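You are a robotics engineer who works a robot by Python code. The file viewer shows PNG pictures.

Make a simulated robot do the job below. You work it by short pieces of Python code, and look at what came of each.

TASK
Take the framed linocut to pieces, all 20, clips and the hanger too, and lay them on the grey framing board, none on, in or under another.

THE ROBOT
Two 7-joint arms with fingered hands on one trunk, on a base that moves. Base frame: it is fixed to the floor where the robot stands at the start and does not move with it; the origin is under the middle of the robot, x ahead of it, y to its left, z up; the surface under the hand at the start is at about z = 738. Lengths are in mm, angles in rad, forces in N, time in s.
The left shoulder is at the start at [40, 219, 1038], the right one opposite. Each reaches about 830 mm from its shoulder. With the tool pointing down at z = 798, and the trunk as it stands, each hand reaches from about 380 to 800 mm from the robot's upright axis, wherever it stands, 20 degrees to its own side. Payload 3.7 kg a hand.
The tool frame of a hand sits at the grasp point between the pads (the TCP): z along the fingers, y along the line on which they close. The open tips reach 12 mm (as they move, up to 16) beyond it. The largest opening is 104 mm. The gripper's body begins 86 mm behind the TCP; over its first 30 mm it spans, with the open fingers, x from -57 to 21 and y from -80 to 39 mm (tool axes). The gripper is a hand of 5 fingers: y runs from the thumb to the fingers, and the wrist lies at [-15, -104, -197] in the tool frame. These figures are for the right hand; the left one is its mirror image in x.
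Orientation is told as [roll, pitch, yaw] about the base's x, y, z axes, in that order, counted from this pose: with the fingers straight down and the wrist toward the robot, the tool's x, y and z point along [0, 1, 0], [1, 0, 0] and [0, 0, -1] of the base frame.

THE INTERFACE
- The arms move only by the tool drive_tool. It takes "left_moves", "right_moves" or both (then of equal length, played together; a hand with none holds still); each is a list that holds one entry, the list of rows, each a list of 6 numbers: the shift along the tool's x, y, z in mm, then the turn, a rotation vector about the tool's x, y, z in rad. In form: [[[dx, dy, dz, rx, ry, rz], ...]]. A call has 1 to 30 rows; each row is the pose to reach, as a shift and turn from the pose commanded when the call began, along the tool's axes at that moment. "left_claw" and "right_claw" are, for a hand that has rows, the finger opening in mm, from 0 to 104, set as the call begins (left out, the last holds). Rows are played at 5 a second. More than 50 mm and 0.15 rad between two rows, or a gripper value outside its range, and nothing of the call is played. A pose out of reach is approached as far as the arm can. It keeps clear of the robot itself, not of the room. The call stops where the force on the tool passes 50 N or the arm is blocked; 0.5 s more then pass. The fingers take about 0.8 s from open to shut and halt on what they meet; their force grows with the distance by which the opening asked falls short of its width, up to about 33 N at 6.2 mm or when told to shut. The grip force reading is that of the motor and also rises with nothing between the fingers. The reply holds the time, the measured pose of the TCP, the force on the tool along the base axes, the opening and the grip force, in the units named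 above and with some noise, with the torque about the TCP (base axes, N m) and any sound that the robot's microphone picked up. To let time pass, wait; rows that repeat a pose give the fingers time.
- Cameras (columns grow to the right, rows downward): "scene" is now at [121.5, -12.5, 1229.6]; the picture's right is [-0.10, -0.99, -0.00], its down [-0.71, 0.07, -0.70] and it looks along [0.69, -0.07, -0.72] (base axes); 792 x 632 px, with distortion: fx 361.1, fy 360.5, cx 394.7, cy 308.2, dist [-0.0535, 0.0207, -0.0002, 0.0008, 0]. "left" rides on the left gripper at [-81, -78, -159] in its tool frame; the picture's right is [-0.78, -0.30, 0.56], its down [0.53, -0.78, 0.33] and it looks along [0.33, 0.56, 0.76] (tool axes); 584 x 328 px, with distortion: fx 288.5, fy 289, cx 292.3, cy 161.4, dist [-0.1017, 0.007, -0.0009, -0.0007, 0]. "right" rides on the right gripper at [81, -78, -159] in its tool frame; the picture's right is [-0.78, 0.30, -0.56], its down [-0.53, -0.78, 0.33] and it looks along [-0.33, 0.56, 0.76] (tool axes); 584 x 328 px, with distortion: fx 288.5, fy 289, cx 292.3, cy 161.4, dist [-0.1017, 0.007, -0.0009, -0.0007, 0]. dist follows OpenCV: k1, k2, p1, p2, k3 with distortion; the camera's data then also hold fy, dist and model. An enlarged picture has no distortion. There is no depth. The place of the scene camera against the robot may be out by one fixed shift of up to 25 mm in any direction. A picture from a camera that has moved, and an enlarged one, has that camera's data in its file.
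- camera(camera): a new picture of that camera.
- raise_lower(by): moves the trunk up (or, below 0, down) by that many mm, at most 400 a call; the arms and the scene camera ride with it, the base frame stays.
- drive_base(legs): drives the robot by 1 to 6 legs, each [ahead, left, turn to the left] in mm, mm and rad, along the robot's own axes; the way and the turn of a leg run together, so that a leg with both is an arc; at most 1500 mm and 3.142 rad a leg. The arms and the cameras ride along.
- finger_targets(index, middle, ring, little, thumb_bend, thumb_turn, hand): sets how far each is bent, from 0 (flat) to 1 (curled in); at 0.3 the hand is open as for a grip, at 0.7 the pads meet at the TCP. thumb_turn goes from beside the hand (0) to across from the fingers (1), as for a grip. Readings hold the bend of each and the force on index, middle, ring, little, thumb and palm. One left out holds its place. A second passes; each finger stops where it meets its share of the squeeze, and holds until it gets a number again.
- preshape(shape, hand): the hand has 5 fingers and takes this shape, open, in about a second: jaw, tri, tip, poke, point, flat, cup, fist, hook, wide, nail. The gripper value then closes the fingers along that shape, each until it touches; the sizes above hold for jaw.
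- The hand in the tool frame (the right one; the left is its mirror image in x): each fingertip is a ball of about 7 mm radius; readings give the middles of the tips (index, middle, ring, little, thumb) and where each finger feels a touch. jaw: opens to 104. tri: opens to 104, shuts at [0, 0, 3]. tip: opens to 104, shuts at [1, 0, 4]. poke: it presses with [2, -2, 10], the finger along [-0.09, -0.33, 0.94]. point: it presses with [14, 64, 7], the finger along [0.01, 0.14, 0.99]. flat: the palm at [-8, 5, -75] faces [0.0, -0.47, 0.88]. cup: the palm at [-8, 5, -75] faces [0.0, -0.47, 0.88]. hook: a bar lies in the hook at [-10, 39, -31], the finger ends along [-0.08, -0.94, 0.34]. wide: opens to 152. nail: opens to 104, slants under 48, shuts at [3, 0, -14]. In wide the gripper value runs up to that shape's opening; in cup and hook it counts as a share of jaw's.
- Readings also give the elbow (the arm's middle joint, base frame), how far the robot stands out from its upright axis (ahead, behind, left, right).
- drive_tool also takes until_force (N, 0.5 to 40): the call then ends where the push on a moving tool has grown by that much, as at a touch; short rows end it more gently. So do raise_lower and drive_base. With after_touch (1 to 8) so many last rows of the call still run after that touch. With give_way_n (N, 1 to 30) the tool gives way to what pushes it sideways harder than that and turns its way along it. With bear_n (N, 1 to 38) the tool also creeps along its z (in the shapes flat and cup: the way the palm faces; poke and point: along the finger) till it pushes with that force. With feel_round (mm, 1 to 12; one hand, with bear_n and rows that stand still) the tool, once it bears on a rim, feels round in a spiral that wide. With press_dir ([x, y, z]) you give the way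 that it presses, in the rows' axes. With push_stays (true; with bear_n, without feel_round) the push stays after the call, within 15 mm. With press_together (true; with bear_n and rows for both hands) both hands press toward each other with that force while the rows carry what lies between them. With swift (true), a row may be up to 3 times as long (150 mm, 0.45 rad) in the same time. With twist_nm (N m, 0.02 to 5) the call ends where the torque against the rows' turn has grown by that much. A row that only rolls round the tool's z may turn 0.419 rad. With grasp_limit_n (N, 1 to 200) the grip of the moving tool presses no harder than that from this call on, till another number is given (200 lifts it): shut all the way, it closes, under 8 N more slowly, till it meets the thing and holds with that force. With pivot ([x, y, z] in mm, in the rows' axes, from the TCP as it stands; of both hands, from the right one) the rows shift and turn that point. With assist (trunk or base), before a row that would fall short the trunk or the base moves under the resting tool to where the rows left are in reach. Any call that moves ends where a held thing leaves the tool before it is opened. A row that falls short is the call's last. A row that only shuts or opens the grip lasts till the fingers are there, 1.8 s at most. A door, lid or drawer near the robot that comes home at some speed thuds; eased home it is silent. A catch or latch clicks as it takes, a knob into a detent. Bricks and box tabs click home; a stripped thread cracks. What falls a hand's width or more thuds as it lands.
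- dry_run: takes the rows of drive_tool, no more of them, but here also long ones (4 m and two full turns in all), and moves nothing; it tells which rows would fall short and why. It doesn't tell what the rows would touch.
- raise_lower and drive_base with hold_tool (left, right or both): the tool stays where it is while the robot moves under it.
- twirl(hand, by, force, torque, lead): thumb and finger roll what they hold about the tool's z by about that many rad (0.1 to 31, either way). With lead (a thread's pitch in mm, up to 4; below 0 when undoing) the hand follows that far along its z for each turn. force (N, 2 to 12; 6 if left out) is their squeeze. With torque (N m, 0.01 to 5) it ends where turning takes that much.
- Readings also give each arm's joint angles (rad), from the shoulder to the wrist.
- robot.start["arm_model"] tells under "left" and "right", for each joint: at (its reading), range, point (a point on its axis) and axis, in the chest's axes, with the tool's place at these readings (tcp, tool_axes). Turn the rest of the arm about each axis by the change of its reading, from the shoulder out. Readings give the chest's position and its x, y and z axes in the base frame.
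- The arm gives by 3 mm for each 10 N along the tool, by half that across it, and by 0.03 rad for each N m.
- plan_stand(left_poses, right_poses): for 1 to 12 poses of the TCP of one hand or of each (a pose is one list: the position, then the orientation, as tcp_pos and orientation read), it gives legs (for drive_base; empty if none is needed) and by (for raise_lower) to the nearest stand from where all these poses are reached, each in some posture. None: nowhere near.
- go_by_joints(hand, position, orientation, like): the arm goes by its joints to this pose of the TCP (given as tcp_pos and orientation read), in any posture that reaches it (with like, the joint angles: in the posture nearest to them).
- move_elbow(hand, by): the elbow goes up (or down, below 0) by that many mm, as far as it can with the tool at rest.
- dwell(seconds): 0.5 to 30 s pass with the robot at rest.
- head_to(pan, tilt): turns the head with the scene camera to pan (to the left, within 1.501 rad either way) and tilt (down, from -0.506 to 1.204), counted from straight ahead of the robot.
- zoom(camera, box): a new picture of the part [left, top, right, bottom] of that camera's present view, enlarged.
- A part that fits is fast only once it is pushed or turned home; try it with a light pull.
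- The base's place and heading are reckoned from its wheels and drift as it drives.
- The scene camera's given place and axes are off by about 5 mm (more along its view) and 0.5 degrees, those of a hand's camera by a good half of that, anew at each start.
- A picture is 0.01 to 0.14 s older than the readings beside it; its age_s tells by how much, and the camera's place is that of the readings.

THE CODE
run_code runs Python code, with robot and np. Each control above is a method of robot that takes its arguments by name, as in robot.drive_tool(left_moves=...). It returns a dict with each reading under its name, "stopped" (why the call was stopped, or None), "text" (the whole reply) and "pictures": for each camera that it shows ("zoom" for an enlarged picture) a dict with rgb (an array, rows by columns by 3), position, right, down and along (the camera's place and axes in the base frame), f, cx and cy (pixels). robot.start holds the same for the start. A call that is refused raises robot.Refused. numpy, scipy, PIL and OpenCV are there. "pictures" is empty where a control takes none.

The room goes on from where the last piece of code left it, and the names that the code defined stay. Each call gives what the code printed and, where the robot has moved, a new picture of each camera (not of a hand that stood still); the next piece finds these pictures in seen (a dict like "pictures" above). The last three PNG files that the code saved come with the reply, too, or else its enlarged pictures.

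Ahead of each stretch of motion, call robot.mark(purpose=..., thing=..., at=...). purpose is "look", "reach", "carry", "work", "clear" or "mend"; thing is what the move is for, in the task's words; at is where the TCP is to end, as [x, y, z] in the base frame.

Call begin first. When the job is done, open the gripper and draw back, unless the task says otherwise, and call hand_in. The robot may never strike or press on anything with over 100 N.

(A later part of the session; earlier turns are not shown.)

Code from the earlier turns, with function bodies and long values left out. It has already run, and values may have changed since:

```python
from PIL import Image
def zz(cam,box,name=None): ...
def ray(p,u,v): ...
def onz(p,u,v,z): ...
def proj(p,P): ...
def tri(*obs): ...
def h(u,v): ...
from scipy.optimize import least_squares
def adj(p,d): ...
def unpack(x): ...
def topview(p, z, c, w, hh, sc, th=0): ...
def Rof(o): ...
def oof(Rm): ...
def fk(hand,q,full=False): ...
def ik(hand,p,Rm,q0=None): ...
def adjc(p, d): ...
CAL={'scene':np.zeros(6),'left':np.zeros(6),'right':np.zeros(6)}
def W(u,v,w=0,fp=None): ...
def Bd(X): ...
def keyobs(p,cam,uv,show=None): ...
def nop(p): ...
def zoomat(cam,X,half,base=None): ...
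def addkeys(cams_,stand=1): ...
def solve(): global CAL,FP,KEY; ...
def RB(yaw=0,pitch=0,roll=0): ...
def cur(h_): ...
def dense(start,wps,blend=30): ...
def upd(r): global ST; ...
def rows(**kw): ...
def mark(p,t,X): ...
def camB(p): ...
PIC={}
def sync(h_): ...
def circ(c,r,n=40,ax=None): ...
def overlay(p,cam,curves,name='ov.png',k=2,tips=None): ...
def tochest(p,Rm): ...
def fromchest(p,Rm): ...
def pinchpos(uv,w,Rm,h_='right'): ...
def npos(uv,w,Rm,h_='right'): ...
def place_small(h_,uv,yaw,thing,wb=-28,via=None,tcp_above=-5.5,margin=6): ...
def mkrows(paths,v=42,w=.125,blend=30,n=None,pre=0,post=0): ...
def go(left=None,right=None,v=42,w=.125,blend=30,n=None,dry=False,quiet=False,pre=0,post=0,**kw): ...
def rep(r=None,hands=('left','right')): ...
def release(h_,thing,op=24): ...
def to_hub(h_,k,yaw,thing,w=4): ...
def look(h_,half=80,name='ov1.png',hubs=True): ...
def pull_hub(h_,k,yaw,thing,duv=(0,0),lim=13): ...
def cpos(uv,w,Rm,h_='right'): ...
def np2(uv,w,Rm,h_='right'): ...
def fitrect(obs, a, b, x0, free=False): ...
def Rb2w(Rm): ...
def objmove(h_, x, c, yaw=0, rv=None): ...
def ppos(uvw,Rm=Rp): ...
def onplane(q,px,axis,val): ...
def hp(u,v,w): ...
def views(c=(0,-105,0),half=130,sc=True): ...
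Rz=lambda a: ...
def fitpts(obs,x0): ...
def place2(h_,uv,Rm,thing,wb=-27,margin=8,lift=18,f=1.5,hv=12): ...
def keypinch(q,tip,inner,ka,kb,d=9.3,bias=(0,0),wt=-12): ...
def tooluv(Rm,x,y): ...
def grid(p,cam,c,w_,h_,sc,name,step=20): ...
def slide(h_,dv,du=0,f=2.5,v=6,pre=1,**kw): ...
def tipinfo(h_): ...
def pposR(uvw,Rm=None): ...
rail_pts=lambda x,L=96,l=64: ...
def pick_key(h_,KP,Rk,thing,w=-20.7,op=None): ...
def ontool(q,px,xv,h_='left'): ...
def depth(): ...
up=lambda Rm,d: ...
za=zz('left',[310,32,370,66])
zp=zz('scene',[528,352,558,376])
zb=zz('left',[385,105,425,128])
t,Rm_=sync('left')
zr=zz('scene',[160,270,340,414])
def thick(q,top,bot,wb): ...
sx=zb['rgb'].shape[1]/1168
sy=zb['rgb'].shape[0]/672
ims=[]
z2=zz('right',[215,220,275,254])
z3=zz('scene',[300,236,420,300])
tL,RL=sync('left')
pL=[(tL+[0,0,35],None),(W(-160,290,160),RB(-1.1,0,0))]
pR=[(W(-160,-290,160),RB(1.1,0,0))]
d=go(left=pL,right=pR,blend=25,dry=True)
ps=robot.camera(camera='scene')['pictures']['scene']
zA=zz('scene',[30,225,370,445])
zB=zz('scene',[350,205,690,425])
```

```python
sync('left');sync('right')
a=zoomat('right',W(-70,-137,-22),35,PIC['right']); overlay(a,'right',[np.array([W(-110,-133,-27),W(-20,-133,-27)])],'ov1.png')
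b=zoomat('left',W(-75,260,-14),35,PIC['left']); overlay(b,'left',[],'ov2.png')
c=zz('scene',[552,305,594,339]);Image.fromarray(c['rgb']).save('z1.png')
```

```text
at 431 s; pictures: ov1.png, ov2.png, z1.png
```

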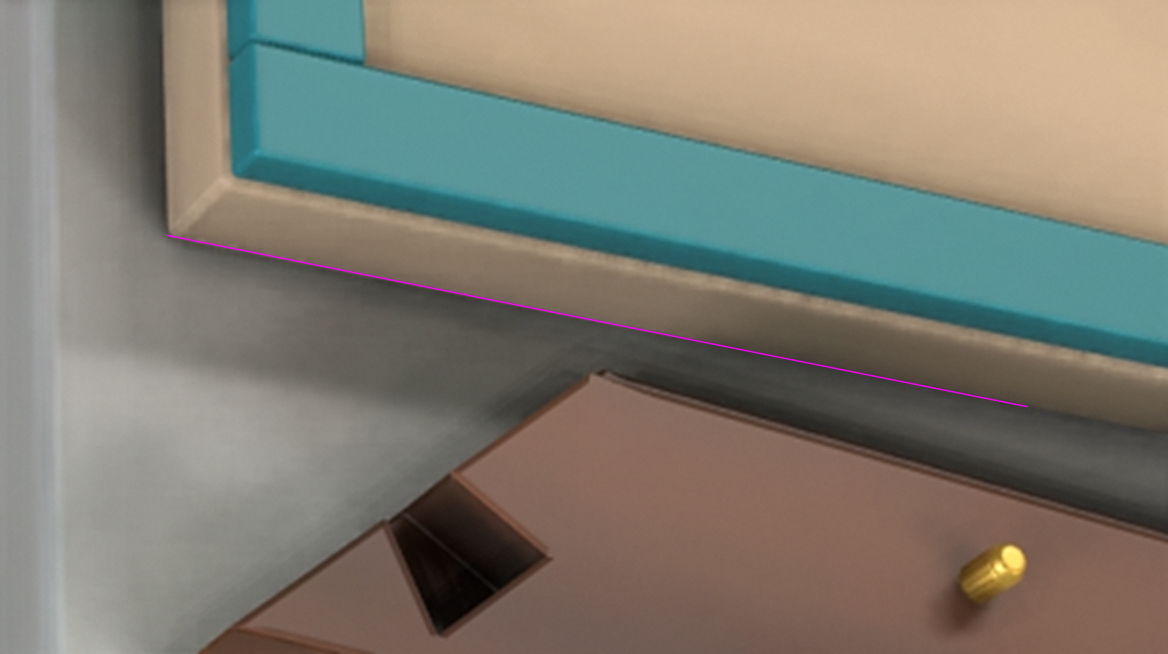

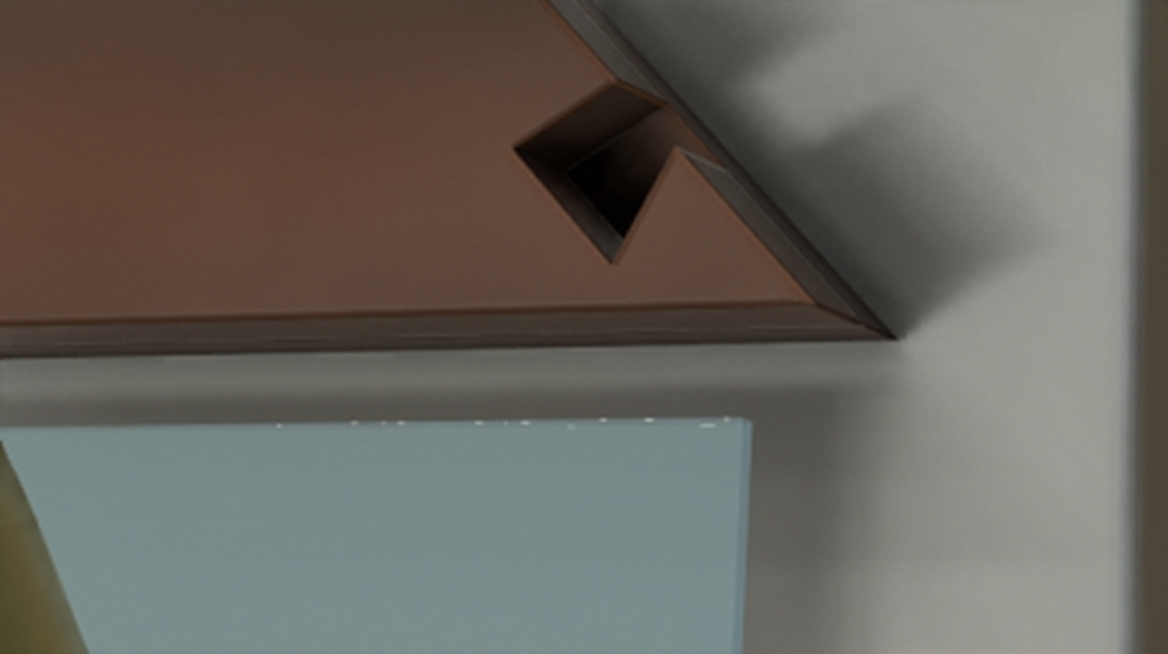

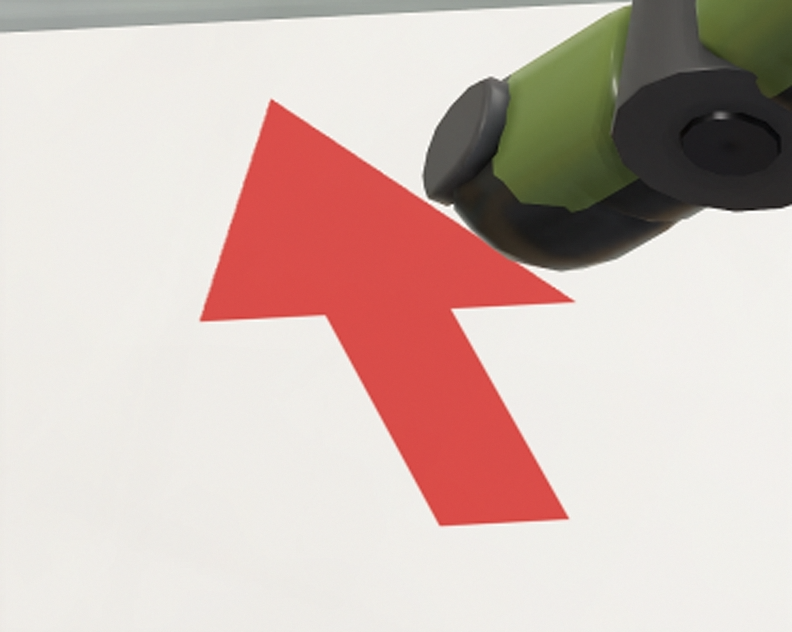

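Request:
hand_in()

```text
Handed in.
```

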